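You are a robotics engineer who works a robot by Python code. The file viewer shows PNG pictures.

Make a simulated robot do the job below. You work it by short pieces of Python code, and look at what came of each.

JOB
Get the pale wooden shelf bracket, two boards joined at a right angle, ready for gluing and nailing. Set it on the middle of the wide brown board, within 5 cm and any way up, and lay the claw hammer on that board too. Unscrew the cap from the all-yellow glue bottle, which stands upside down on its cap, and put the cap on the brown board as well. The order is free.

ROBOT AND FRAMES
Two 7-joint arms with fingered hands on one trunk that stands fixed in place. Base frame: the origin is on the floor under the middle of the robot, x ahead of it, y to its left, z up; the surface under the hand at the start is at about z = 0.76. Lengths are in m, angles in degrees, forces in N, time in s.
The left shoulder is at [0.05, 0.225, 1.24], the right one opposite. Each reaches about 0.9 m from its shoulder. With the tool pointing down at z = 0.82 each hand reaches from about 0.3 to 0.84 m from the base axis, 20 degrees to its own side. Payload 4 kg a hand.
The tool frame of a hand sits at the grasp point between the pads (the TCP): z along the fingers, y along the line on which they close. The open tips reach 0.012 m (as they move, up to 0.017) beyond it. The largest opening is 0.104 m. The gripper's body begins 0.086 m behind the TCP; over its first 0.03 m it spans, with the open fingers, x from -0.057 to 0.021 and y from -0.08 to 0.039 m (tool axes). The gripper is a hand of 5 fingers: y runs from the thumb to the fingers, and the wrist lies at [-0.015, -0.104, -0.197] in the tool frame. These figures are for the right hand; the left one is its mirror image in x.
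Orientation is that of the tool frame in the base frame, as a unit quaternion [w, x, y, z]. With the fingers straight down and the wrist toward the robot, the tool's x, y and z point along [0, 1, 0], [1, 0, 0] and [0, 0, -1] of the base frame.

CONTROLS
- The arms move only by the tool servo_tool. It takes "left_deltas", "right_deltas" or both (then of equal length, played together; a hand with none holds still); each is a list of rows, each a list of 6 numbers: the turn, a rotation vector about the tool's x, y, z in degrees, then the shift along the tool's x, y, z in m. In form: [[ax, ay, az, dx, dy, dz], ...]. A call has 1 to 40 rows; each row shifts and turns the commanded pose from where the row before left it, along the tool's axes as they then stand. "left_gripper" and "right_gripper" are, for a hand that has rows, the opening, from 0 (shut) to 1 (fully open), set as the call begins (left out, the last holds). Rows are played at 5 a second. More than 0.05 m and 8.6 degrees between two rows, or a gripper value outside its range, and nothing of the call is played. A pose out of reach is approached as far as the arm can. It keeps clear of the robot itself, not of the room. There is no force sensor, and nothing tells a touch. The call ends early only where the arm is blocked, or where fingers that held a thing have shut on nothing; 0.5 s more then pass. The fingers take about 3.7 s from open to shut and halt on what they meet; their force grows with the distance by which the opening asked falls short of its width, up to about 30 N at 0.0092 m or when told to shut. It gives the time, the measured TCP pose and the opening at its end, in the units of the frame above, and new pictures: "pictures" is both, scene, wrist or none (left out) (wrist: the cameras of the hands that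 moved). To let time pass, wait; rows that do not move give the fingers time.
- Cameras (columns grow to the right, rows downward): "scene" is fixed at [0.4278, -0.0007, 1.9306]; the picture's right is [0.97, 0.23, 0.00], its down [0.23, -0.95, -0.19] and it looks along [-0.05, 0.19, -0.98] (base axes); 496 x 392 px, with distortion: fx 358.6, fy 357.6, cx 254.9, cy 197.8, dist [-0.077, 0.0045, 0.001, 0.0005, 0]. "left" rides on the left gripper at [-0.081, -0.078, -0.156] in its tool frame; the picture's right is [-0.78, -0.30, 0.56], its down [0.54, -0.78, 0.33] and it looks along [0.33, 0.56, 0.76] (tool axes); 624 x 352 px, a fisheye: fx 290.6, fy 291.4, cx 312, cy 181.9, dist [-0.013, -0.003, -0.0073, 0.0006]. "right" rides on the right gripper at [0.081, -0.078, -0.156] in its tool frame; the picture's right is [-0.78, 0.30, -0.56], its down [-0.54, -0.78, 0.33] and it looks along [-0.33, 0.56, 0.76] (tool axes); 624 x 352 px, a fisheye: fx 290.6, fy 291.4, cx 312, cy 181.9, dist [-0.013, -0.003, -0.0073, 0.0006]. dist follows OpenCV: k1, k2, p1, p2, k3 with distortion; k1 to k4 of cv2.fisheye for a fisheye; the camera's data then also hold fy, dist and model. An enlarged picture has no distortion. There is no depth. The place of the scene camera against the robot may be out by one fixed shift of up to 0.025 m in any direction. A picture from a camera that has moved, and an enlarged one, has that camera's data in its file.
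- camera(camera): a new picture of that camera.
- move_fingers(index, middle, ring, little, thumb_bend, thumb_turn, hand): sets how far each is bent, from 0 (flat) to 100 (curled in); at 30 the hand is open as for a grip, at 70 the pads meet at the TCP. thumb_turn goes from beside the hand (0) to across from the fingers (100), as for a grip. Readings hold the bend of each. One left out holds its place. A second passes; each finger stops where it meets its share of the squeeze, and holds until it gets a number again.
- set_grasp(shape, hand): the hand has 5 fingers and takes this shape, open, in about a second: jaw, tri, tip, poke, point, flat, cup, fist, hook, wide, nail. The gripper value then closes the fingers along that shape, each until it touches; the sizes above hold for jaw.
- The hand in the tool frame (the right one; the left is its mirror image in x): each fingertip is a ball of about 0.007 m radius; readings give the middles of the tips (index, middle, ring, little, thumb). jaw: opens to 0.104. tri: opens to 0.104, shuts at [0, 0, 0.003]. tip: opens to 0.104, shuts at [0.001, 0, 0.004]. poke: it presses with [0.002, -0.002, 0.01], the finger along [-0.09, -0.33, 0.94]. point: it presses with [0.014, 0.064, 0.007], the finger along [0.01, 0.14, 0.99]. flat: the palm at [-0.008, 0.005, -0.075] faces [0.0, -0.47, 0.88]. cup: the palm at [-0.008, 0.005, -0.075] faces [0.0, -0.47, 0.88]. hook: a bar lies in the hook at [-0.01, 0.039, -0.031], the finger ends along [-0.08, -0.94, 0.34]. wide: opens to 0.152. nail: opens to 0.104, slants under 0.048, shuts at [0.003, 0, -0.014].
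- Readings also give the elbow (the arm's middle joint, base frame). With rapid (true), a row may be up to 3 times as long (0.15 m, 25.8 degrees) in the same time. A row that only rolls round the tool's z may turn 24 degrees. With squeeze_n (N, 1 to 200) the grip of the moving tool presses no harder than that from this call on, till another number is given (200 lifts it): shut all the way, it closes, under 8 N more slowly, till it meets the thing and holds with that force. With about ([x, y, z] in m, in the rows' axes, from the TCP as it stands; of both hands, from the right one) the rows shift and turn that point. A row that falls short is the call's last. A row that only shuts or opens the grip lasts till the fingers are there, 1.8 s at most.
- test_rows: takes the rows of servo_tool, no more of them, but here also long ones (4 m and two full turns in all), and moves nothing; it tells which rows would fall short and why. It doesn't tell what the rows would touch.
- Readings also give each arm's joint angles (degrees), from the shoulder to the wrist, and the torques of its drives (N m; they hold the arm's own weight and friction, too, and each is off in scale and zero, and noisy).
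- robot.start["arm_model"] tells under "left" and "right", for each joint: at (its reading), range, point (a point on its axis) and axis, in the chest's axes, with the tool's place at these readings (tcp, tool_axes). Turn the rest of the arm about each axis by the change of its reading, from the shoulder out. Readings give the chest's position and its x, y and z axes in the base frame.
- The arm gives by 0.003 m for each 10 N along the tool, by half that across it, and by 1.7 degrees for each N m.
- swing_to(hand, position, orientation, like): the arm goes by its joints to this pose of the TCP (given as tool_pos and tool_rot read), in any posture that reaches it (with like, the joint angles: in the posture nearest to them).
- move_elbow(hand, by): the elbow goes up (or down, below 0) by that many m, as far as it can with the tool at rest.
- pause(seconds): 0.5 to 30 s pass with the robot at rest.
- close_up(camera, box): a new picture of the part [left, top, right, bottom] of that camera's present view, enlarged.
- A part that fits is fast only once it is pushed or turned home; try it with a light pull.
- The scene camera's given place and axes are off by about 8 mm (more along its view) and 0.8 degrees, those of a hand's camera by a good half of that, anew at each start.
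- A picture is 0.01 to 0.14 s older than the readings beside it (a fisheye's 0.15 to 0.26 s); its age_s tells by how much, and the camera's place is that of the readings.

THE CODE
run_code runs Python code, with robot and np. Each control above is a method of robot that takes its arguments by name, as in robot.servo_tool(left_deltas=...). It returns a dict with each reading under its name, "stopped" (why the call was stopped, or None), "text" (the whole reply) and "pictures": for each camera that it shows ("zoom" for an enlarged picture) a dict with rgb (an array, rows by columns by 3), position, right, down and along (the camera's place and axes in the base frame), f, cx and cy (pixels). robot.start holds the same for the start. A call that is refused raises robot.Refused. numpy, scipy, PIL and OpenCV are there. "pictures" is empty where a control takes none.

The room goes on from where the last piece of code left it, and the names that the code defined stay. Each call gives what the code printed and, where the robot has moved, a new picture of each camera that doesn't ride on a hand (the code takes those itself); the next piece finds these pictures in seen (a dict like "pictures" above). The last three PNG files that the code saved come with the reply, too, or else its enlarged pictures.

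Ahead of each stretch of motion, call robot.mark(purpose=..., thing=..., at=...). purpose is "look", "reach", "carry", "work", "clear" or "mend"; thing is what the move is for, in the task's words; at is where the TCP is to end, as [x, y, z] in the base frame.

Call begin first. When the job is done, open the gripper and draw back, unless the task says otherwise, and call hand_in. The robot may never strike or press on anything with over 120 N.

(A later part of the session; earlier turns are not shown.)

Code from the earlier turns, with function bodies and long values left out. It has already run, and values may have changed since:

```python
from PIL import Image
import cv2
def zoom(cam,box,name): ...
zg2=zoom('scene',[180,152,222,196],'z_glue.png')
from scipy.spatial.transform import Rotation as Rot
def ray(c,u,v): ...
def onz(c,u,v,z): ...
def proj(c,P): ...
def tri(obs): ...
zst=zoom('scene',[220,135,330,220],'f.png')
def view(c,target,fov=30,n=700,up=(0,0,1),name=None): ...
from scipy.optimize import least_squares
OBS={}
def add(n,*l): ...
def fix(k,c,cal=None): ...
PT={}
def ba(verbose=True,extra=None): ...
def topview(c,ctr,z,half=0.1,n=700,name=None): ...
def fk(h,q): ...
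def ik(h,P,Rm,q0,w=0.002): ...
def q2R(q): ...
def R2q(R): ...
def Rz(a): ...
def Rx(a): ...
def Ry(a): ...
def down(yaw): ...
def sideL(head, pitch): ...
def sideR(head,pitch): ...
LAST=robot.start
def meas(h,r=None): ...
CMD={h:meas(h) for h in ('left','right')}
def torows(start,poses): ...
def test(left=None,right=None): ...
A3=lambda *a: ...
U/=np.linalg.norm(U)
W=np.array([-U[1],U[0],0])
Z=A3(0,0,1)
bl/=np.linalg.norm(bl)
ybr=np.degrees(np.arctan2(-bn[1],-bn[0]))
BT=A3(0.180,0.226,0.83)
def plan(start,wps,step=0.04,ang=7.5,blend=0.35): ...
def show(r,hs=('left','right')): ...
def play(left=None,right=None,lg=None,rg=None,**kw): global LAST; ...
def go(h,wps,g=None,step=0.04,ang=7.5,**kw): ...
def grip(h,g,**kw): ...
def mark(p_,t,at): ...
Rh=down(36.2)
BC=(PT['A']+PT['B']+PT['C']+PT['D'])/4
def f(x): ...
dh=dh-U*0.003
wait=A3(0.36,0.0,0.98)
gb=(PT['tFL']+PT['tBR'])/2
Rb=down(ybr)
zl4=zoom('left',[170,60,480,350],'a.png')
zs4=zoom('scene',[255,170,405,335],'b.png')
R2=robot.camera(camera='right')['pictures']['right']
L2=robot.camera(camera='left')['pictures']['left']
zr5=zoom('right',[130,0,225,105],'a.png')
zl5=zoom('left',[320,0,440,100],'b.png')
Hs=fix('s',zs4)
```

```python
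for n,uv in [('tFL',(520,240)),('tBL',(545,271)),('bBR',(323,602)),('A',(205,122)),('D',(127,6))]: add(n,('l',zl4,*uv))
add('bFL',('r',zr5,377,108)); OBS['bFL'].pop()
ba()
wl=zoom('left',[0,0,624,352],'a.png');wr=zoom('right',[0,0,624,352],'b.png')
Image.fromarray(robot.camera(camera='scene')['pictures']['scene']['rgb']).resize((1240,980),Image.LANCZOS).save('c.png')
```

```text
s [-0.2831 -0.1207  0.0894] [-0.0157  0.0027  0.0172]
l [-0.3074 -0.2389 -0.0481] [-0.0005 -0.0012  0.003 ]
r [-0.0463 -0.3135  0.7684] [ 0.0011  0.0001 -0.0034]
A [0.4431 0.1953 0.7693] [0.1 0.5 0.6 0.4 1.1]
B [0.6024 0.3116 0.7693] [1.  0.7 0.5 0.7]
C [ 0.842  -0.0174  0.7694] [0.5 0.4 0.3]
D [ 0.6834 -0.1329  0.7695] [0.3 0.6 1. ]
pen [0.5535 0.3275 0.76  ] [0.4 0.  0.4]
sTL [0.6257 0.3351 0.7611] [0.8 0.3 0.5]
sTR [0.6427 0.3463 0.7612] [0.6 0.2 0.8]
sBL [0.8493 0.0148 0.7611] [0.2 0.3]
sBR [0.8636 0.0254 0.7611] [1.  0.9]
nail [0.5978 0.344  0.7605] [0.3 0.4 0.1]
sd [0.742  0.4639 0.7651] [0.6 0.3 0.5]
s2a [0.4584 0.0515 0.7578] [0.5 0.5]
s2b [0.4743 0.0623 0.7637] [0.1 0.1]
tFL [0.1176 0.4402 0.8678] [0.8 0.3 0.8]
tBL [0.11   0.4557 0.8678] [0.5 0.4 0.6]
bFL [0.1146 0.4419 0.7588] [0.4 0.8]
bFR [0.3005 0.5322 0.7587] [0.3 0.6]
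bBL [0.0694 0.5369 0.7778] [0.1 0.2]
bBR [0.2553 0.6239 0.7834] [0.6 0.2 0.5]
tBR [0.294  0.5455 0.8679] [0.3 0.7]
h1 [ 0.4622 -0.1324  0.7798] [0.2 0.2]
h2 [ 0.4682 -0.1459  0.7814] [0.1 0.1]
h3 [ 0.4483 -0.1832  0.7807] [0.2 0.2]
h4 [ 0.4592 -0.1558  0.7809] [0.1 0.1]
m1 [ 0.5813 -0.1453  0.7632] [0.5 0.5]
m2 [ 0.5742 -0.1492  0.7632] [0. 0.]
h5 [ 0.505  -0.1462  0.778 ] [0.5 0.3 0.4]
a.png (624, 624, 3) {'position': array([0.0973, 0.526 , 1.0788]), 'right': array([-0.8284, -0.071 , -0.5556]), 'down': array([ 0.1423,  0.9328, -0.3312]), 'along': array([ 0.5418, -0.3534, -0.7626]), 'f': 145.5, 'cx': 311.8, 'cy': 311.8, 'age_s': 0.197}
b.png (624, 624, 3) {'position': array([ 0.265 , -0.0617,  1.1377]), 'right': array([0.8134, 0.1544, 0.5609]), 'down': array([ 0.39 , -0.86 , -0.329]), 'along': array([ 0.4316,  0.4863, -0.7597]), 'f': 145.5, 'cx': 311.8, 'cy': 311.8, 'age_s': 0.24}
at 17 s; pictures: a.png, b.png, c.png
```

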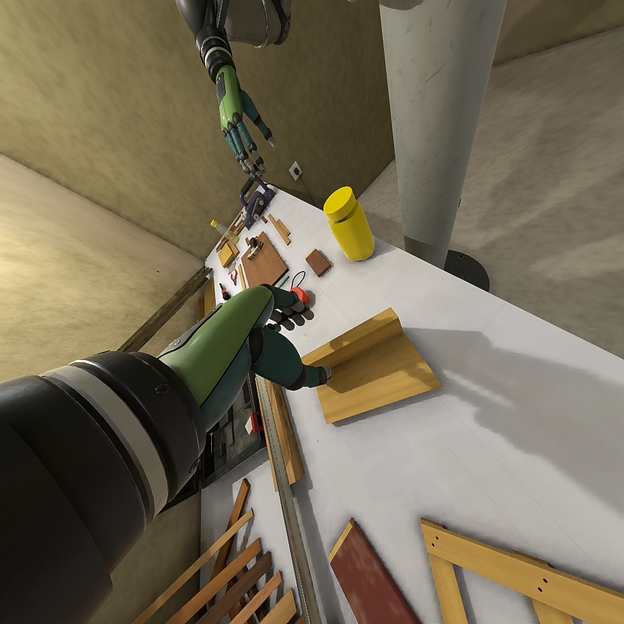

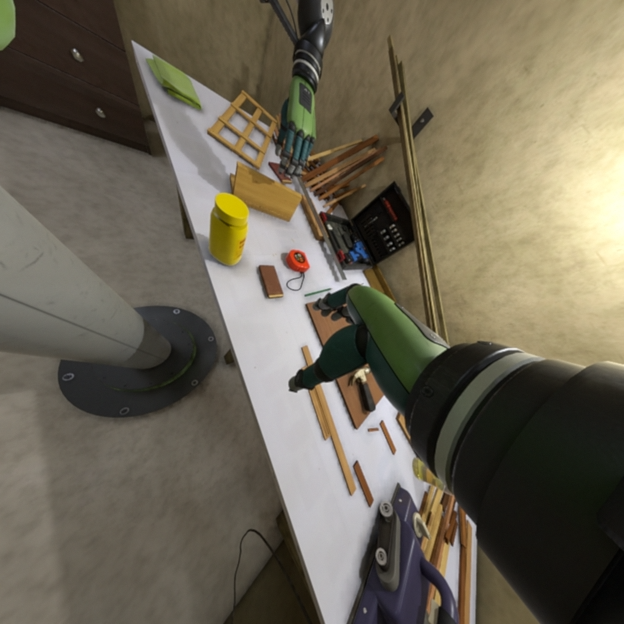

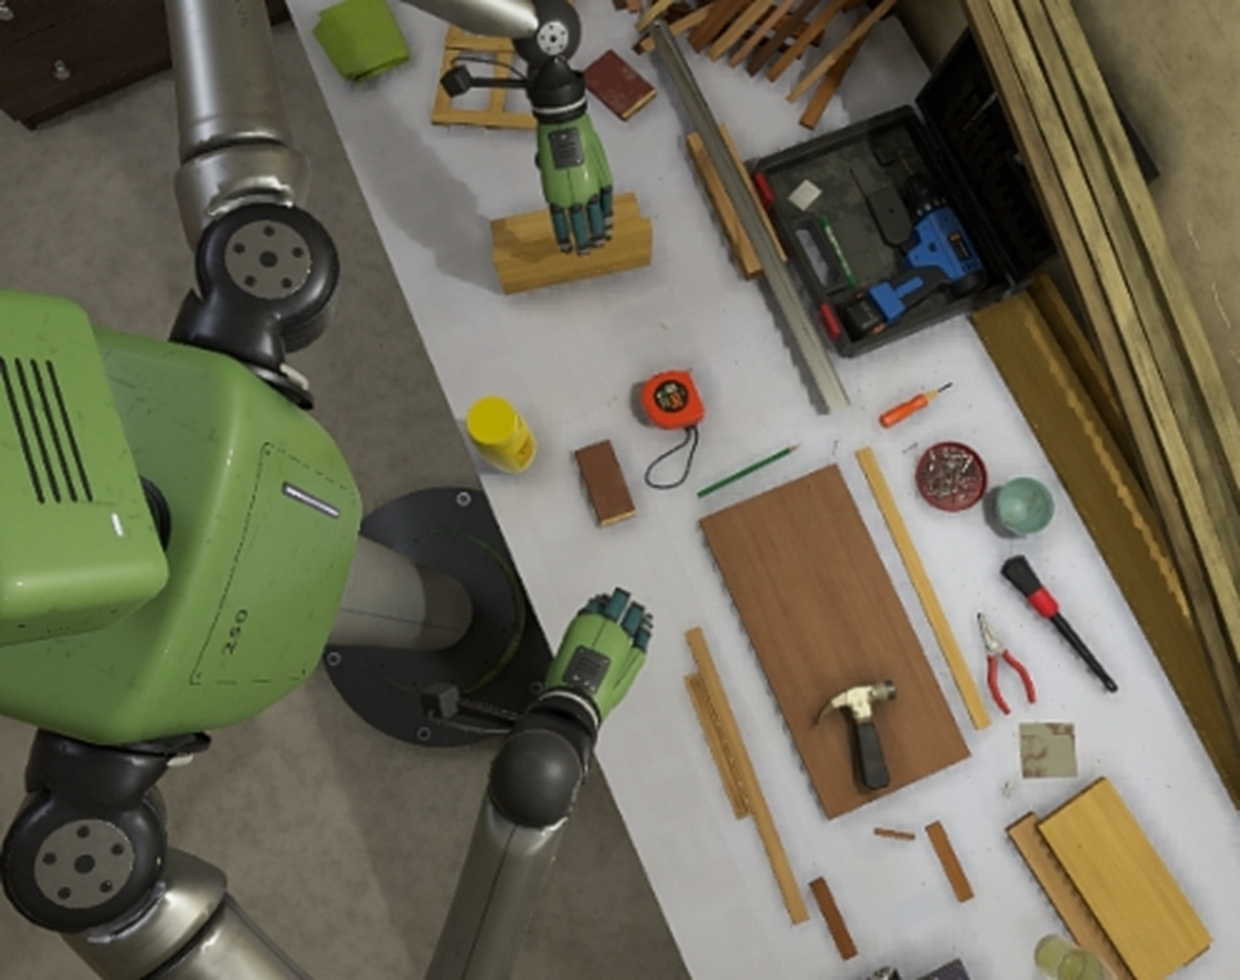

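```python
gb=(PT['tFL']+PT['tBR'])/2-bl*0.003;gb[2]=0.836
mark('reach','shelf bracket',gb)
go('left',[(gb,Rb)],step=0.03)
r=grip('left',0.0);Pgb=meas('left')
zl6=zoom('left',[170,60,480,350],'a.png')
```

```text
t 18.6 stopped None
left [0.2013 0.4943 0.8375] err [-0.0018  0.0028  0.0015] [ 0.1  0.  -0.1] w 0.0636 bend [46.0, 46.0, 46.0, 46.0, 45.0, 99.0] 
  q [71.2, 112.0, -117.0, 106.5, 136.6, -44.2, -107.6] tq [-0.47, 5.22, 5.92, 0.91, 0.45, -0.19, 0.01] elbow [-0.0619, 0.5555, 1.2693] 
  tips [[-0.0057, 0.0384, 0.0037], [0.0109, 0.0386, 0.0042], [0.0267, 0.0388, -0.0002], [0.0425, 0.0398, -0.0122], [0.0, -0.0386, 0.0027]]
t 21.5 stopped None
left [0.2015 0.4941 0.8372] err [-0.0016  0.0026  0.0012] [ 0.1  0.  -0.2] w 0.0157 bend [62.0, 63.0, 63.0, 46.0, 65.0, 100.0] 
  q [71.3, 112.0, -117.1, 106.5, 136.6, -44.2, -107.8] tq [-0.11, 4.7, 5.77, 0.72, 0.65, -0.38, 0.08] elbow [-0.0634, 0.5571, 1.2691] 
  tips [[-0.0072, 0.0169, 0.0036], [0.0108, 0.0163, 0.0031], [0.0282, 0.0164, 0.0001], [0.0435, 0.0398, -0.0118], [-0.0019, -0.0093, 0.002]]
a.png (624, 624, 3) {'position': array([0.0934, 0.5286, 0.9951]), 'right': array([-0.828 , -0.0714, -0.5562]), 'down': array([ 0.1419,  0.933 , -0.3309]), 'along': array([ 0.5426, -0.3528, -0.7624]), 'f': 449.4, 'cx': 277.9, 'cy': 254.8, 'age_s': 0.201}
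at 22 s; pictures: scene, a.png
```

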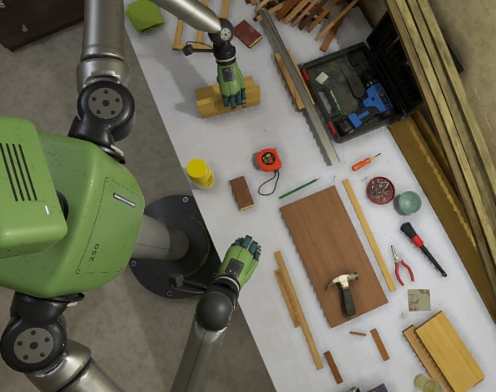

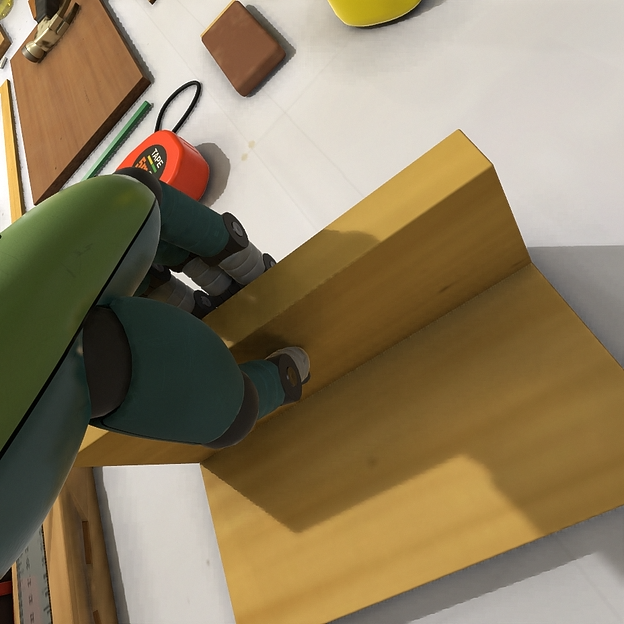

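```python
BC=(PT['A']+PT['B']+PT['C']+PT['D'])/4
db=BC+U*0.031-W*0.004;db[2]=0.8372+0.012;Rdb=down(-53.6)
mark('carry','shelf bracket',db)
go('left',[(gb+Z*.05,Rb),(gb+Z*.10+A3(.02,-.02,0),Rb)],step=0.025)
zl7=zoom('left',[170,60,480,350],'a.png')
R2=robot.camera(camera='right')['pictures']['right'];print(proj(R2,gb+Z*.07))
wr=zoom('right',[0,0,624,352],'b.png');view(fix('r',wr),gb+Z*.07,35,name='b.png');
```

```text
t 23.2 stopped None
left [0.2231 0.4727 0.9366] err [-0.      0.0012  0.0006] [ 0.1  0.  -0.1] w 0.0151 bend [62.0, 63.0, 63.0, 48.0, 67.0, 100.0] 
  q [67.1, 119.5, -97.7, 116.8, 131.4, -53.1, -91.8] tq [-0.08, 5.22, 7.05, 0.09, 0.98, -0.19, 0.0] elbow [-0.0924, 0.5417, 1.2986] 
  tips [[-0.0078, 0.0167, 0.0034], [0.0108, 0.0163, 0.0031], [0.0265, 0.0168, 0.0004], [0.0432, 0.0383, -0.0122], [-0.0019, -0.0093, 0.002]]
a.png (624, 624, 3) {'position': array([0.1162, 0.5089, 1.0924]), 'right': array([-0.8289, -0.0719, -0.5546]), 'down': array([ 0.141 ,  0.9328, -0.3317]), 'along': array([ 0.5413, -0.3531, -0.7631]), 'f': 449.4, 'cx': 277.9, 'cy': 254.8, 'age_s': 0.192}
[[261.5273 -44.0656]]
b.png (624, 624, 3) {'position': array([ 0.2651, -0.0615,  1.1378]), 'right': array([0.8134, 0.1547, 0.5608]), 'down': array([ 0.3902, -0.86  , -0.3288]), 'along': array([ 0.4315,  0.4862, -0.7599]), 'f': 145.5, 'cx': 311.8, 'cy': 311.8, 'age_s': 0.236}
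at 23 s; pictures: scene, a.png, b.png
```

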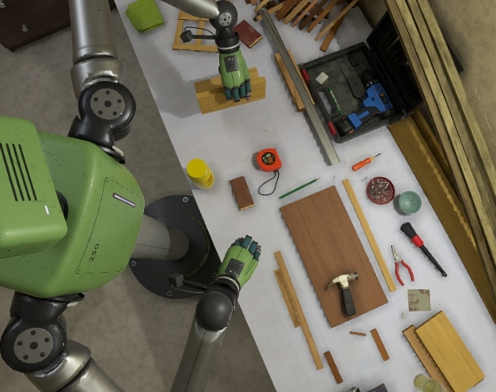

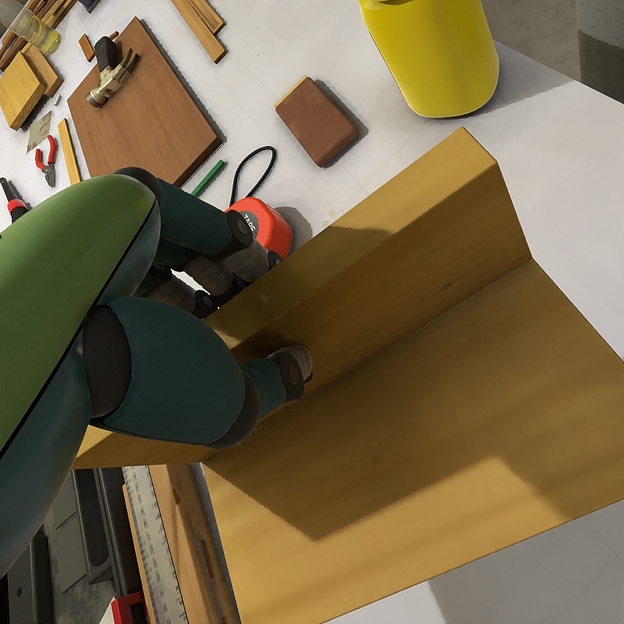

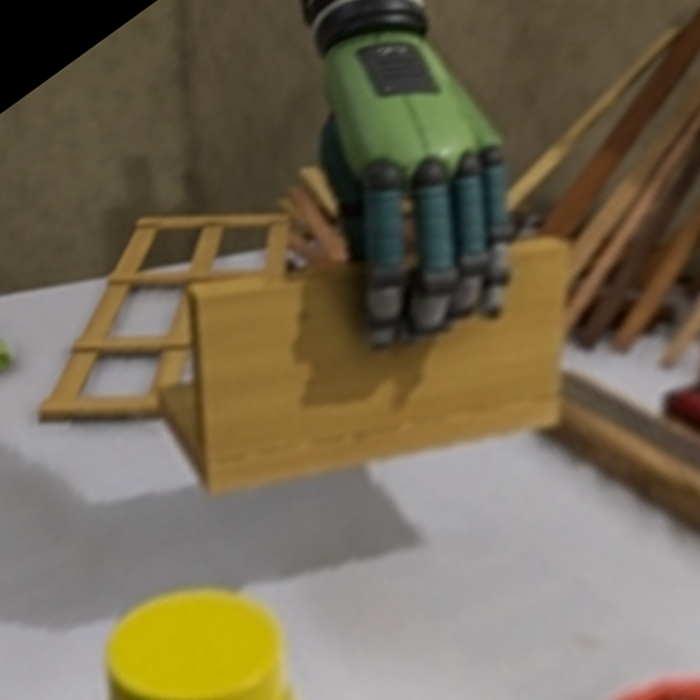

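```python
db=BC+U*0.034-W*0.004;db[2]=0.849
mark('carry','shelf bracket',db)
go('left',[(db+Z*.075,Rdb),(db+Z*.022,Rdb)],step=0.038)
zl8=zoom('left',[170,60,480,350],'a.png')
zs5=zoom('scene',[255,170,405,335],'b.png')
R2=robot.camera(camera='right')['pictures']['right'];Image.fromarray(R2['rgb']).resize((1248,704),Image.LANCZOS).save('c.png')
```

```text
t 27.3 stopped None
left [0.6581 0.0578 0.8679] err [-0.0016 -0.0016 -0.0031] [ 0.1  0.1 -0.3] w 0.0151 bend [62.0, 64.0, 65.0, 50.0, 67.0, 100.0] 
  q [69.0, 24.9, -83.3, 66.8, 83.4, -44.6, -16.6] tq [20.68, 0.76, 8.7, 2.6, 0.29, 1.14, 0.06] elbow [0.3557, 0.3532, 1.1272] 
  tips [[-0.0044, 0.0168, 0.0037], [0.0109, 0.0164, 0.0031], [0.0272, 0.0157, -0.001], [0.0435, 0.036, -0.0118], [-0.0013, -0.0096, 0.002]]
a.png (624, 624, 3) {'position': array([0.5458, 0.0733, 1.0245]), 'right': array([-0.8023, -0.2162, -0.5564]), 'down': array([-0.0257,  0.9437, -0.3297]), 'along': array([ 0.5963, -0.2503, -0.7627]), 'f': 449.4, 'cx': 277.9, 'cy': 254.8, 'age_s': 0.206}
b.png (388, 496, 3) {'position': array([ 0.4278, -0.0007,  1.9306]), 'right': array([0.972 , 0.2348, 0.    ]), 'down': array([ 0.2304, -0.9537, -0.1935]), 'along': array([-0.0454,  0.1881, -0.9811]), 'f': 822.1, 'cx': 71.4, 'cy': 64.8, 'age_s': 0.109}
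at 27 s; pictures: scene, a.png, b.png, c.png
```

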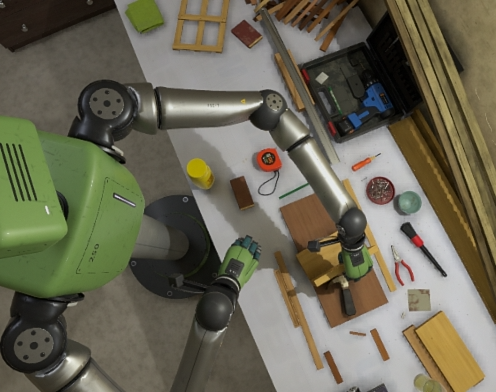

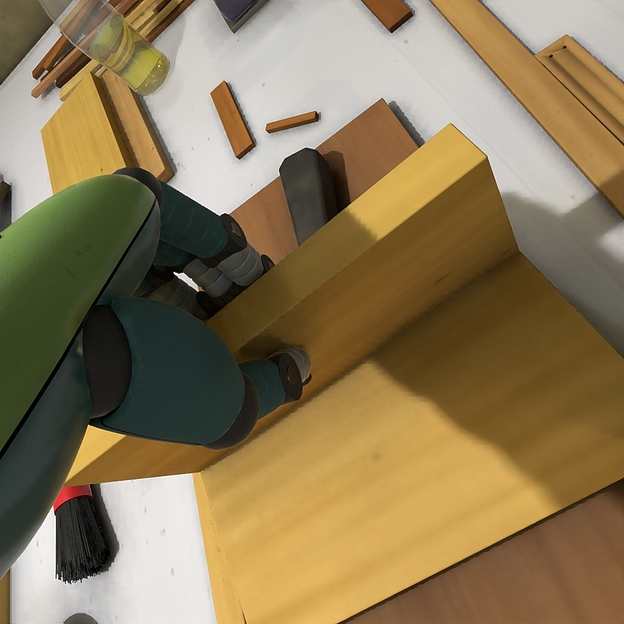

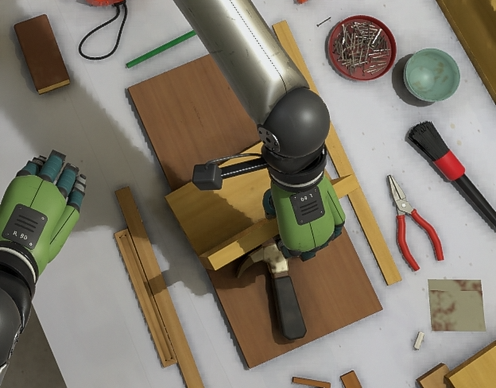

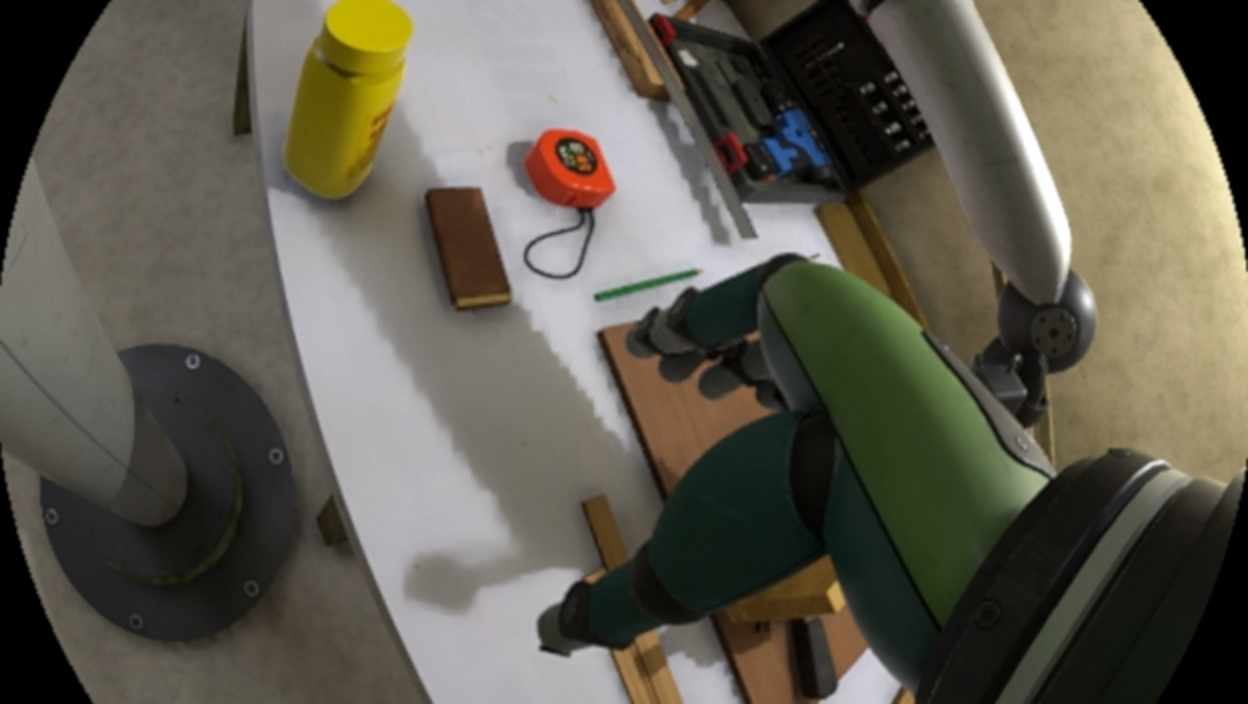

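```python
Lb,Hb,Tb,Wb=0.2055,0.108,0.0175,0.106
mp=np.array([[0,0,Hb],[0,Tb,Hb],[0,Tb,Tb],[Lb,Tb,Tb]])
def brfit(c,uv,x0):
    s=least_squares(lambda x:(proj(c,Rot.from_rotvec(x[:3]).apply(mp)+x[3:])-np.array(uv)).ravel(),x0)
    co=Rot.from_rotvec(s.x[:3]).apply([[0,0,0],[Lb,0,0],[Lb,Wb,0],[0,Wb,0]])+s.x[3:]
    print(s.fun.round(1),np.degrees(s.x[:3]));print(np.c_[(co-BC)@U,(co-BC)@W,co[:,2]]);return co
brfit(fix('l',zl6),[(458,129),(493,166),(531,262),(200,464)],[0,0,.45,.115,.44,.76])
brfit(fix('l',zl8),[(450,123),(486,155),(520,250),(200,472)],[0,0,.63,.58,-.01,.79]);
```

```text
[-0.1 -0.3  0.2  0.1 -0.1  0.2  0.1 -0. ] [-1.1446 -0.2645 28.9803]
[[-0.5903 -0.2136  0.7636]
 [-0.5637 -0.0098  0.7635]
 [-0.6687  0.0039  0.7614]
 [-0.6953 -0.1998  0.7615]]
[-0.5 -1.5  0.6  0.9 -0.7  0.9  0.6 -0.1] [-2.4523 -1.7019 42.4958]
[[ 0.0567 -0.1012  0.7921]
 [ 0.0349  0.1031  0.7945]
 [-0.0704  0.0919  0.7893]
 [-0.0485 -0.1124  0.7868]]
at 27 s; pictures: none, as the robot has not moved
```

```python
Rdb=down(-59.6);db[2]=0.850
mark('carry','shelf bracket',db)
go('left',[(db,Rdb)],step=0.01,ang=3)
mark('clear','shelf bracket',db+Z*.1)
grip('left',0.55)
zl9=zoom('left',[170,60,480,350],'a.png')
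zs5=zoom('scene',[255,170,405,335],'b.png')
```

```text
t 28.2 stopped None
left [0.6569 0.06   0.8495] err [-0.0028  0.0006 -0.0005] [-0.2 -0.1 -0. ] w 0.015 bend [62.0, 64.0, 65.0, 50.0, 67.0, 100.0] 
  q [66.7, 23.2, -81.1, 61.9, 89.0, -45.7, -29.5] tq [18.89, -0.08, 7.05, 1.94, 0.19, 0.88, -0.11] elbow [0.3525, 0.3429, 1.1134] 
  tips [[-0.0044, 0.0168, 0.0037], [0.0109, 0.0164, 0.0031], [0.0272, 0.0157, -0.001], [0.0435, 0.036, -0.0118], [-0.0001, -0.0106, 0.0016]]
t 29.9 stopped None
left [0.6579 0.0595 0.847 ] err [-0.0018  0.0001 -0.003 ] [-0.1 -0.1 -0.1] w 0.0582 bend [47.0, 48.0, 48.0, 38.0, 47.0, 100.0] 
  q [66.6, 23.1, -81.2, 61.7, 88.9, -45.6, -29.6] tq [18.52, 0.5, 7.12, 2.34, 0.29, 0.73, 0.03] elbow [0.3517, 0.3438, 1.1115] 
  tips [[-0.0056, 0.0356, 0.0036], [0.0109, 0.036, 0.0039], [0.0285, 0.0366, 0.0002], [0.0427, 0.0495, -0.0146], [0.0, -0.0362, 0.0038]]
a.png (624, 624, 3) {'position': array([0.5472, 0.0838, 1.0037]), 'right': array([-0.8198, -0.1336, -0.5568]), 'down': array([ 0.0718,  0.9407, -0.3315]), 'along': array([ 0.5681, -0.3118, -0.7616]), 'f': 449.4, 'cx': 277.9, 'cy': 254.8, 'age_s': 0.193}
b.png (388, 496, 3) {'position': array([ 0.4278, -0.0007,  1.9306]), 'right': array([0.972 , 0.2348, 0.    ]), 'down': array([ 0.2304, -0.9537, -0.1935]), 'along': array([-0.0454,  0.1881, -0.9811]), 'f': 822.1, 'cx': 71.4, 'cy': 64.8, 'age_s': 0.096}
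at 30 s; pictures: scene, a.png, b.png
```

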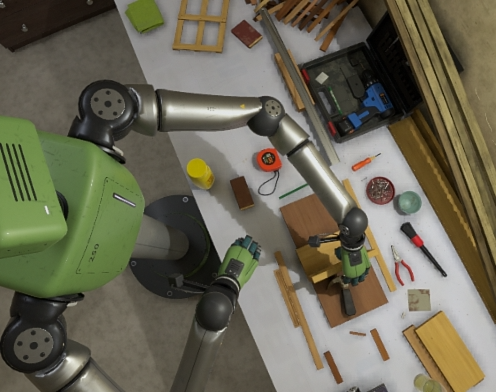

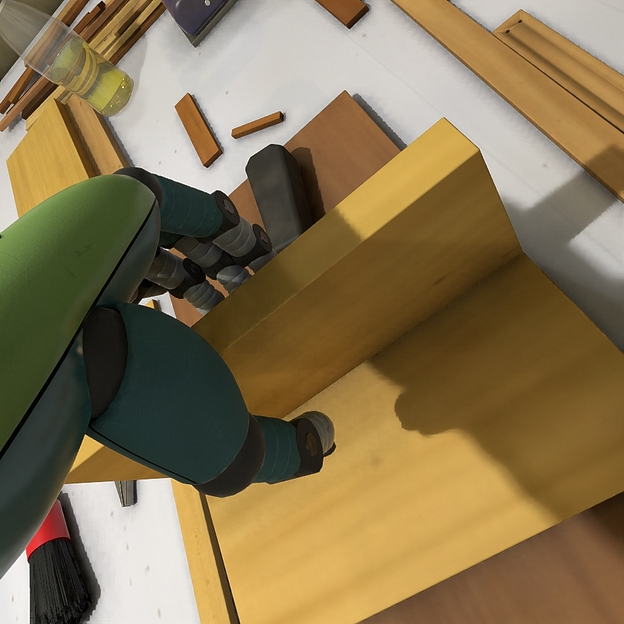

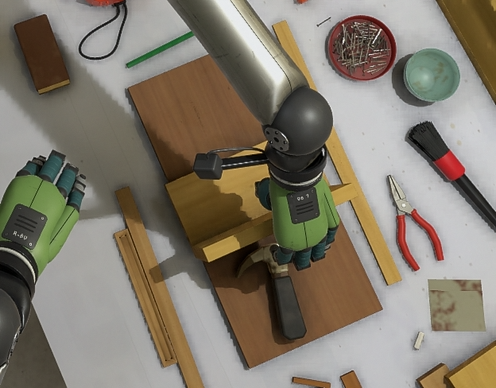

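```python
brfit(fix('l',zl9),[(444,117),(479,149),(523,253),(170,479)],[0,0,.63,.58,-.01,.79]);
CR,CL,CS=fix('r',zr5),fix('l',zl5),fix('s',zg2)
top=[(CR,p_) for p_ in [(300,70),(262,84),(247,115),(255,150),(290,195),(345,232),(415,249),(465,241),(486,210),(470,163),(420,112),(360,80)]]+[(CL,p_) for p_ in [(60,120),(70,143),(100,152),(160,137),(220,93),(265,35),(75,65),(120,8)]]+[(CS,p_) for p_ in [(122,148),(297,132),(215,56),(205,225),(148,82),(272,198)]]
bot=[(CR,p_) for p_ in [(245,185),(265,230),(320,277),(410,305),(455,295),(472,275)]]+[(CL,p_) for p_ in [(100,205),(135,219),(200,203),(265,155),(305,102),(318,55)]]
def f(x): return [np.linalg.norm(onz(c,*p_,x[2])[:2]-x[:2])-x[4] for c,p_ in top]+[np.linalg.norm(onz(c,*p_,x[3])[:2]-x[:2])-x[4] for c,p_ in bot]
s=least_squares(f,[.18,.226,.91,.89,.029]);print(s.x,(s.fun*1000).round(1));CAP=s.x
def ring(cx,cy,z,a,b,th,n=2):
    t=np.linspace(0,2*np.pi,80);x=a*np.sign(np.cos(t))*abs(np.cos(t))**(2/n);y=b*np.sign(np.sin(t))*abs(np.sin(t))**(2/n)
    return np.c_[x,y,0*x]@Rz(th).T+A3(cx,cy,z)
def over(c,curves,name):
    im=c['rgb'].copy()
    for cu in curves: cv2.polylines(im,[proj(c,cu).round().astype(np.int32)],False,(255,0,0),1)
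    Image.fromarray(im).save(name)
ims=[topview(c,CAP[:2],z,0.06,450) for z in (0.766,CAP[3]-.006) for c in (CR,CL,CS)]
Image.fromarray(np.vstack([np.hstack(ims[:3]),np.hstack(ims[3:])])).save('a.png')
```

```text
[-2.4 -6.   2.9  3.2 -3.5  4.2  3.1 -0.4] [-2.8617 -1.5888 34.4012]
[[ 0.0387 -0.1013  0.7899]
 [ 0.0458  0.1041  0.7923]
 [-0.0599  0.1078  0.7865]
 [-0.0671 -0.0975  0.7841]]
[0.1808 0.2281 0.9109 0.8917 0.0291] [-0.9 -1.3 -0.6  0.5  1.6  1.8 -0.  -0.2  0.3  0.2  0.3 -0.1 -0.1 -0.3
 -0.8  0.  -0.2 -1.1  0.3 -0.1  0.6 -0.5  1.7 -1.9  1.8 -1.8 -0.8 -0.1
  0.2  0.   0.3  0.7  0.7 -0.4 -0.1  0.   0.2  0.1]
at 30 s; pictures: a.png
```

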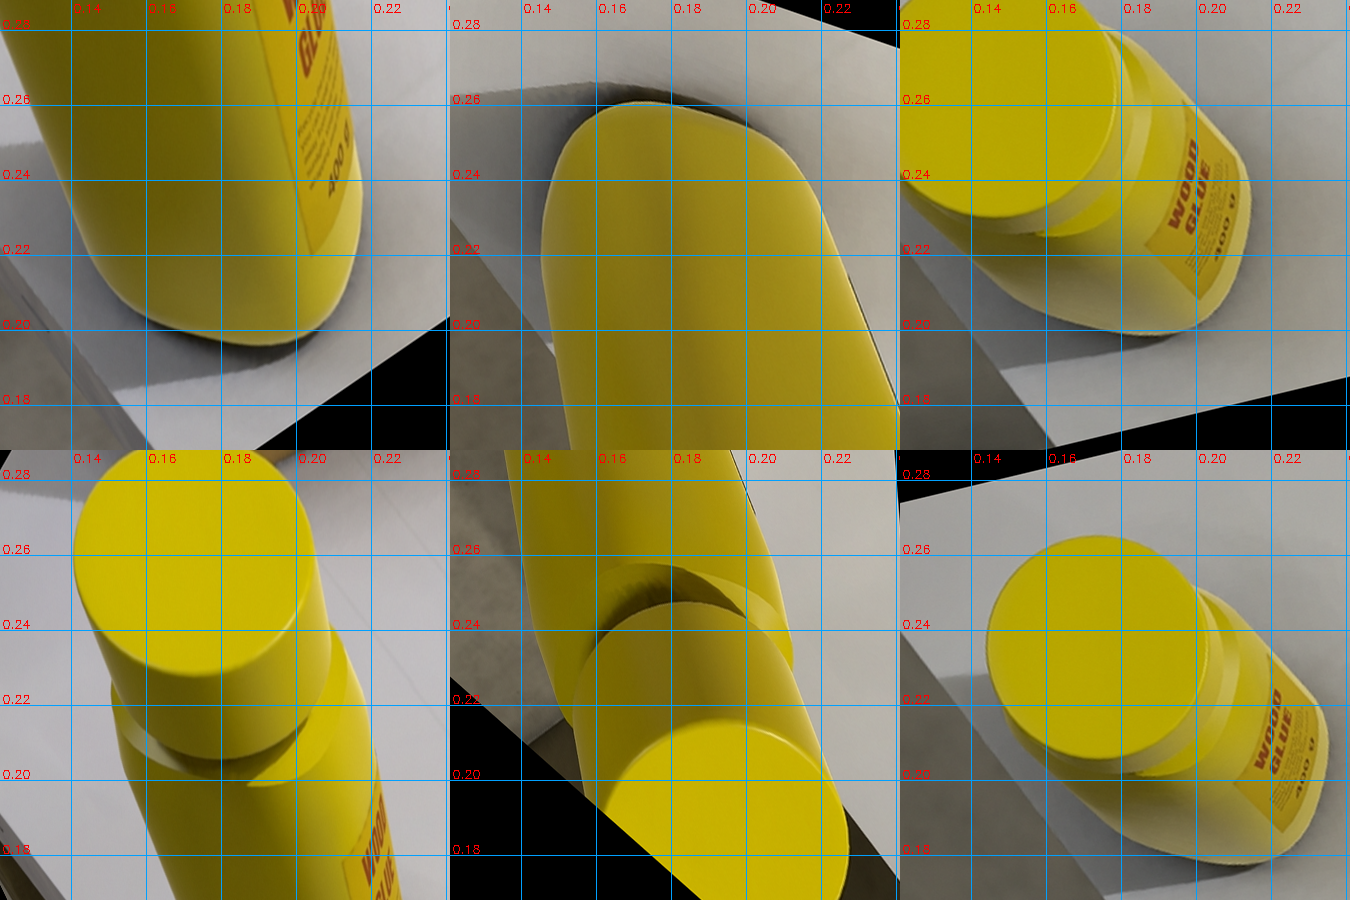

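```python
Ct=fix('s',zst);print('block',[onz(Ct,u,v,0.785) for u,v in [(44,207),(107,186),(92,336),(153,315)]],'tape',onz(Ct,220,115,0.8))
CC=A3(CAP[0],CAP[1],0.905)
Rs=sideL(-107,15);hd=Rz(-107)@A3(1,0,0);gs=A3(CAP[0],CAP[1],0.83)+hd*0.002
lw=[(db+Z*.10,Rdb),(gs-hd*.11+Z*.07+A3(.03,0,0),Rs),(gs-hd*.07+Z*.005,Rs),(gs,Rs)]
def t2(rw):
    l=lw+[lw[-1]]*len(rw);r_=[CMD['right']]*len(lw)+rw
    r=robot.test_rows(left_deltas=torows(CMD['left'],l),right_deltas=torows(CMD['right'],r_));print(r['text'].split('left fingertips')[0])
t2([(CC+Z*.06,down(100)),(CC,down(100))]+[(CC,down(a)) for a in range(105,230,5)])
t2([(CC+Z*.06,down(100)),(CC,down(100))]+[(CC,down(a)) for a in range(95,40,-5)])
# alternative place
for P in [(0.30,0.10),(0.38,0.05),(0.27,0.33)]:
    C2=A3(*P,0.905)
    for rng in (range(110,330,10),range(90,-100,-10)):
        r=robot.test_rows(right_deltas=torows(CMD['right'],[(C2,down(100))]+[(C2,down(a)) for a in rng]));print(P,r['text'].split('right fingertips')[0][:200])
```

```text
block [array([0.2665, 0.2438, 0.785 ]), array([0.3069, 0.2696, 0.785 ]), array([0.3228, 0.1605, 0.785 ]), array([0.3614, 0.1853, 0.785 ])] tape [0.3748 0.336  0.8   ]
right hand would fall short: row 23, 24, 25, 26, 27, 28, 29, 30, 31 (row 23: the arm would meet the robot's body; short by 0.001 m and 5.0 degrees; no clear posture reaches the last pose from here; it does with the tool turned by [21.0, 21.0, 0.0] degrees about the base axes)

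right hand would fall short: row 12, 13, 14, 15, 16, 17 (row 12: the arm would meet the robot's body; short by 0.0 m and 3.0 degrees; no clear posture reaches the last pose from here; it does with the tool turned by [-11.0, 11.0, 0.0] degrees about the base axes)

(0.3, 0.1) every row is in reach

(0.3, 0.1) right hand would fall short: row 17, 18, 19, 20 (row 17: joint 6, 7 at its end (1 is at the shoulder); short by 0.003 m and 7.0 degrees; another posture of the arm reaches the last pose)

(0.38, 0.05) every row is in reach

(0.38, 0.05) right hand would fall short: row 19, 20 (row 19: joint 6, 7 at its end (1 is at the shoulder); short by 0.002 m and 11.0 degrees; another posture of the arm reaches the last pose)

(0.27, 0.33) right hand would fall short: row 3, 4, 5, 6, 7, 8, 9, 10, 11, 12, 13, 14, 15, 16, 17, 18, 19, 20, 21, 22, 23 (row 3: the arm would meet the robot's body; short by 0.0 m and 10.0 degrees; no clear post
(0.27, 0.33) right hand would fall short: row 5, 6, 7, 8, 9, 10, 11, 12, 13, 14, 15, 16, 17, 18, 19, 20 (row 5: the arm would meet the robot's body; short by 0.001 m and 5.0 degrees; no clear posture reaches the l
at 30 s; pictures: scene
```

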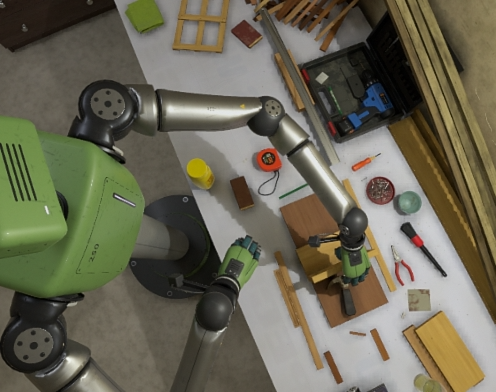

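```python
wp=[(db+Z*.11,Rdb),(gs-hd*.12+Z*.09+A3(.04,0,0),Rs),(gs-hd*.07+Z*.005,Rs)]
ps=plan(CMD['left'],wp);print(len(ps))
for P,R in ps:
    print(P,'thumb',P+R@A3(0,-.06,.002),'little',P+R@A3(.05,.06,-.02),'wrist',P+R@A3(.015,-.104,-.197))
test(left=ps);
```

```text
19
[0.6597 0.0594 0.8737] thumb [0.6293 0.1112 0.8717] little [0.7332 0.033  0.8937] wrist [0.62   0.1567 1.0707]
[0.6597 0.0594 0.9133] thumb [0.6293 0.1112 0.9113] little [0.7332 0.033  0.9333] wrist [0.62   0.1567 1.1103]
[0.6546 0.0629 0.9423] thumb [0.6238 0.1144 0.94  ] little [0.7285 0.0373 0.9619] wrist [0.6162 0.1625 1.1384]
[0.6339 0.0774 0.9551] thumb [0.6013 0.1277 0.9513] little [0.7093 0.0552 0.9727] wrist [0.6003 0.1862 1.1471]
[0.6008 0.1004 0.9542] thumb [0.5653 0.1485 0.9485] little [0.6783 0.0836 0.9684] wrist [0.5739 0.2238 1.1383]
[0.5684 0.123  0.951 ] thumb [0.5302 0.1687 0.9438] little [0.6475 0.1111 0.9612] wrist [0.5469 0.2602 1.1257]
[0.536  0.1455 0.9478] thumb [0.495  0.1886 0.9395] little [0.6161 0.1383 0.9535] wrist [0.5185 0.296  1.1117]
[0.5037 0.168  0.9446] thumb [0.46   0.2082 0.9356] little [0.5843 0.1652 0.9454] wrist [0.4886 0.331  1.0965]
[0.4713 0.1906 0.9414] thumb [0.4251 0.2277 0.9321] little [0.5518 0.1917 0.9369] wrist [0.4574 0.365  1.0801]
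[0.439  0.2131 0.9382] thumb [0.3903 0.2471 0.9291] little [0.5188 0.2177 0.9281] wrist [0.4246 0.3979 1.0627]
[0.4066 0.2356 0.935 ] thumb [0.3557 0.2663 0.9265] little [0.4853 0.2431 0.9192] wrist [0.3904 0.4295 1.0446]
[0.3742 0.2582 0.9318] thumb [0.3213 0.2856 0.9243] little [0.4512 0.268  0.9101] wrist [0.3548 0.4596 1.026 ]
[0.3419 0.2807 0.9286] thumb [0.2872 0.3048 0.9225] little [0.4167 0.2923 0.9009] wrist [0.3178 0.4883 1.007 ]
[0.3095 0.3032 0.9254] thumb [0.2534 0.3241 0.9211] little [0.3817 0.316  0.8918] wrist [0.2795 0.5154 0.988 ]
[0.2754 0.3241 0.9193] thumb [0.2181 0.3419 0.9172] little [0.3445 0.3374 0.88  ] wrist [0.2383 0.5392 0.9663]
[0.2488 0.3298 0.9048] thumb [0.1909 0.3458 0.904 ] little [0.316  0.3431 0.8622] wrist [0.207  0.5458 0.9429]
[0.2297 0.3185 0.8801] thumb [0.1717 0.3342 0.8796] little [0.2965 0.3319 0.837 ] wrist [0.187  0.5346 0.9166]
[0.2103 0.3016 0.85  ] thumb [0.1524 0.3173 0.8495] little [0.2772 0.3149 0.8069] wrist [0.1677 0.5177 0.8865]
[0.2007 0.2932 0.835 ] thumb [0.1427 0.3089 0.8345] little [0.2675 0.3065 0.7919] wrist [0.158  0.5093 0.8715]
every row is in reach
left fingertips at the last pose, as now bent (base frame): [[0.231, 0.279, 0.84], [0.233, 0.283, 0.823], [0.235, 0.291, 0.808], [0.254, 0.304, 0.797], [0.162, 0.303, 0.834]]
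at 30 s; pictures: scene
```

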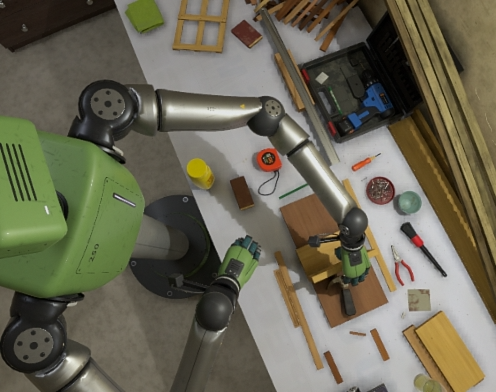

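```python
gs[2]=0.84
mark('reach','glue bottle',gs)
go('left',[(db+Z*.11,Rdb),(gs-hd*.12+Z*.08+A3(.04,0,0),Rs),(gs-hd*.065+Z*.005,Rs)],g=1.0)
L2=robot.camera(camera='left')['pictures']['left'];Image.fromarray(L2['rgb']).resize((1248,704),Image.LANCZOS).save('a.png')
zs6=zoom('scene',[255,170,405,335],'b.png')
zr6=zoom('right',[110,0,270,130],'c.png')
```

```text
t 35.5 stopped None
left [0.1966 0.2897 0.8472] err [-0.0026  0.0013  0.0022] [ 0.1 -0.2 -0.1] w 0.0982 bend [31.0, 30.0, 30.0, 33.0, 33.0, 97.0] 
  q [-48.5, 44.3, 15.1, 100.5, 136.2, -69.3, -37.7] tq [-2.43, 6.59, 4.84, 4.51, 0.86, -0.5, -0.02] elbow [-0.1234, 0.4733, 1.0599] 
  tips [[-0.0057, 0.0562, 0.0049], [0.0113, 0.0586, 0.0039], [0.0281, 0.059, -0.0003], [0.0411, 0.0541, -0.018], [-0.0002, -0.0591, 0.0019]]
b.png (388, 496, 3) {'position': array([ 0.4278, -0.0007,  1.9306]), 'right': array([0.972 , 0.2348, 0.    ]), 'down': array([ 0.2304, -0.9537, -0.1935]), 'along': array([-0.0454,  0.1881, -0.9811]), 'f': 822.1, 'cx': 71.4, 'cy': 64.8, 'age_s': 0.096}
c.png (624, 624, 3) {'position': array([ 0.2651, -0.0617,  1.1377]), 'right': array([0.8135, 0.1544, 0.5608]), 'down': array([ 0.39  , -0.8601, -0.3289]), 'along': array([ 0.4316,  0.4862, -0.7598]), 'f': 694.1, 'cx': 726.2, 'cy': 701.0, 'age_s': 0.236}
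at 35 s; pictures: scene, a.png, b.png, c.png
```

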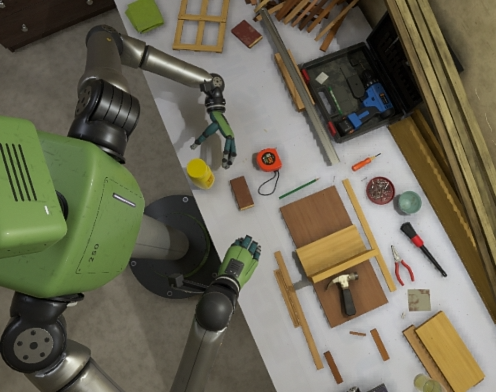

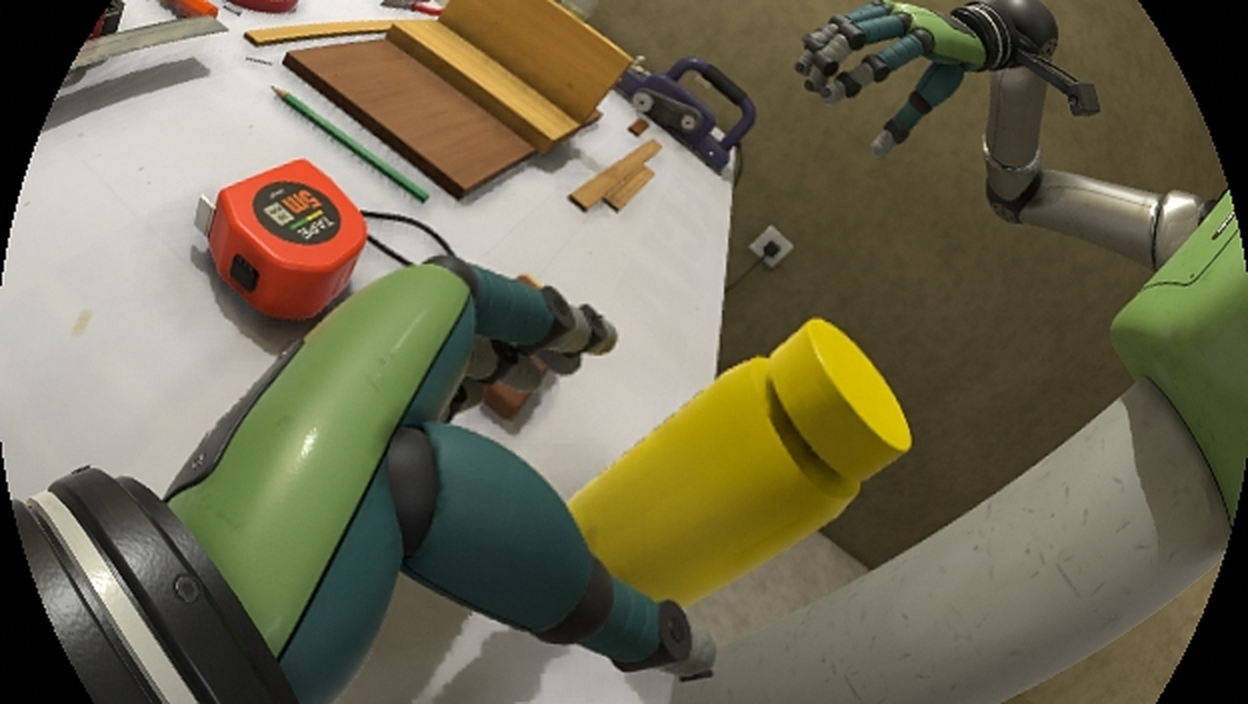

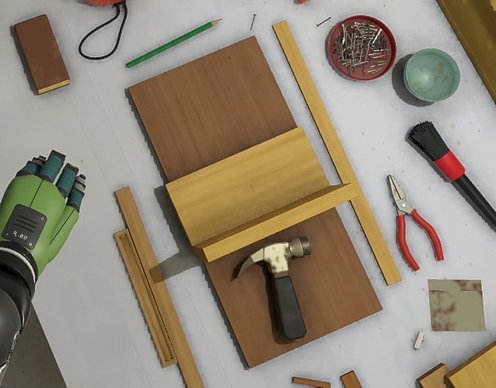

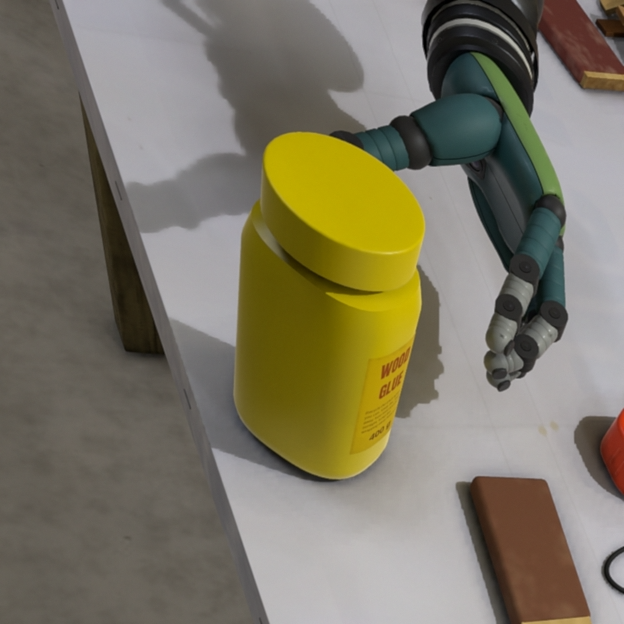

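```python
zl10=zoom('left',[280,130,480,330],'a.png')
def capcurves(x=None):
    x=CAP if x is None else x
    return [ring(x[0],x[1],x[2],x[4],x[4],0),ring(x[0],x[1],x[3],x[4],x[4],0),ring(x[0],x[1],.84,.034,.0305,-17,3)]
over(fix('l',zl10),capcurves(),'a.png')
P,R=meas('left');print(proj(fix('l',zl10),np.array(LAST['left_fingertips'])@R.T+P))
Hs=fix('s',zs6);pts=np.array([onz(Hs,165,184,.79),onz(Hs,301,127,.79),onz(Hs,207,262,.879),onz(Hs,357,196,.879)]);print((pts-BC)@U,(pts-BC)@W)
```

```text
a.png (624, 624, 3) {'position': array([0.1596, 0.4359, 0.9669]), 'right': array([-0.5024, -0.6195,  0.6032]), 'down': array([-0.794 ,  0.0545, -0.6054]), 'along': array([ 0.3422, -0.7831, -0.5192]), 'f': 723.9, 'cx': 88.2, 'cy': 150.6, 'age_s': 0.193}
[[  60.6656  117.8705]
 [  15.102   140.766 ]
 [ -33.127   163.8692]
 [-101.6688  181.0454]
 [ 179.4287  532.9214]]
[-0.0611 -0.0592  0.0452  0.0451] [-0.1062  0.0971 -0.1082  0.0967]
at 35 s; pictures: a.png
```

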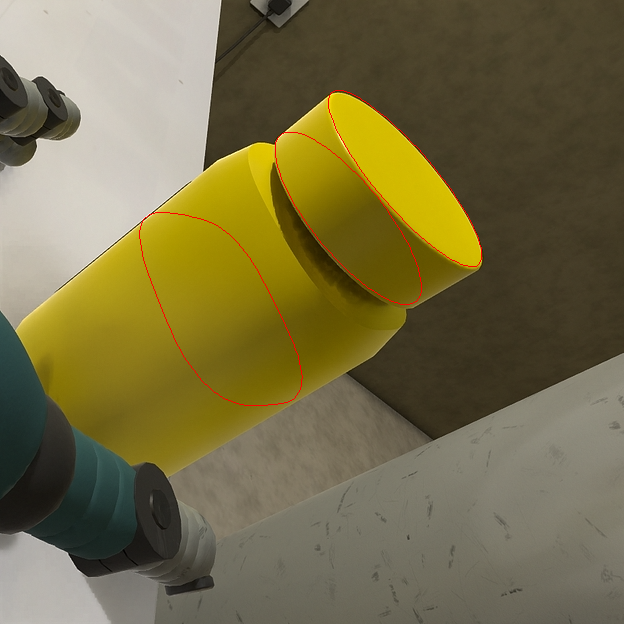

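```python
gs2=gs+A3(0.002,-0.001,-0.001)
mark('reach','glue bottle',gs2)
go('left',[(gs2,Rs)],step=0.025)
r=grip('left',0.0)
zl11=zoom('left',[270,130,520,352],'a.png');over(fix('l',zl11),capcurves(),'a.png')
zr6=zoom('right',[110,0,270,130],'b.png');over(fix('r',zr6),capcurves(),'b.png')
zs7=zoom('scene',[170,135,235,200],'c.png');over(fix('s',zs7),capcurves(),'c.png')
```

```text
t 36.7 stopped None
left [0.1799 0.2274 0.8388] err [-0.0023  0.0022 -0.0002] [ 0.1  0.2 -0.2] w 0.0982 bend [31.0, 30.0, 30.0, 33.0, 33.0, 97.0] 
  q [-49.9, 40.0, 10.2, 107.5, 130.5, -62.5, -36.7] tq [-3.45, 5.59, 4.22, 5.28, 0.82, -0.49, -0.04] elbow [-0.1374, 0.4516, 1.0515] 
  tips [[-0.0057, 0.0562, 0.0049], [0.0113, 0.0586, 0.0039], [0.0281, 0.059, -0.0003], [0.0411, 0.0541, -0.018], [-0.0002, -0.0591, 0.0019]]
t 38.6 stopped None
left [0.18   0.2273 0.8389] err [-0.0022  0.0021 -0.0001] [ 0.1  0.2 -0.2] w 0.065 bend [37.0, 44.0, 43.0, 44.0, 51.0, 99.0] 
  q [-49.9, 40.0, 10.2, 107.5, 130.5, -62.5, -36.7] tq [-2.88, 5.42, 3.91, 4.35, 0.83, -0.68, -0.11] elbow [-0.1374, 0.4516, 1.0515] 
  tips [[-0.006, 0.0471, 0.0066], [0.0114, 0.0414, 0.0039], [0.0257, 0.0417, -0.0001], [0.0418, 0.0418, -0.0123], [0.0002, -0.0363, 0.0033]]
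a.png (624, 624, 3) {'position': array([0.1438, 0.3757, 0.9591]), 'right': array([-0.4973, -0.6195,  0.6073]), 'down': array([-0.7981,  0.0521, -0.6003]), 'along': array([ 0.3403, -0.7832, -0.5203]), 'f': 507.5, 'cx': 84.0, 'cy': 148.1, 'age_s': 0.178}
b.png (624, 624, 3) {'position': array([ 0.2651, -0.0617,  1.1377]), 'right': array([0.8134, 0.1544, 0.5609]), 'down': array([ 0.39  , -0.86  , -0.3289]), 'along': array([ 0.4316,  0.4862, -0.7598]), 'f': 694.1, 'cx': 726.2, 'cy': 701.0, 'age_s': 0.255}
c.png (388, 496, 3) {'position': array([ 0.4278, -0.0007,  1.9306]), 'right': array([0.972 , 0.2348, 0.    ]), 'down': array([ 0.2304, -0.9537, -0.1935]), 'along': array([-0.0454,  0.1881, -0.9811]), 'f': 2116.5, 'cx': 559.0, 'cy': 374.7, 'age_s': 0.114}
at 39 s; pictures: scene, a.png, b.png, c.png
```

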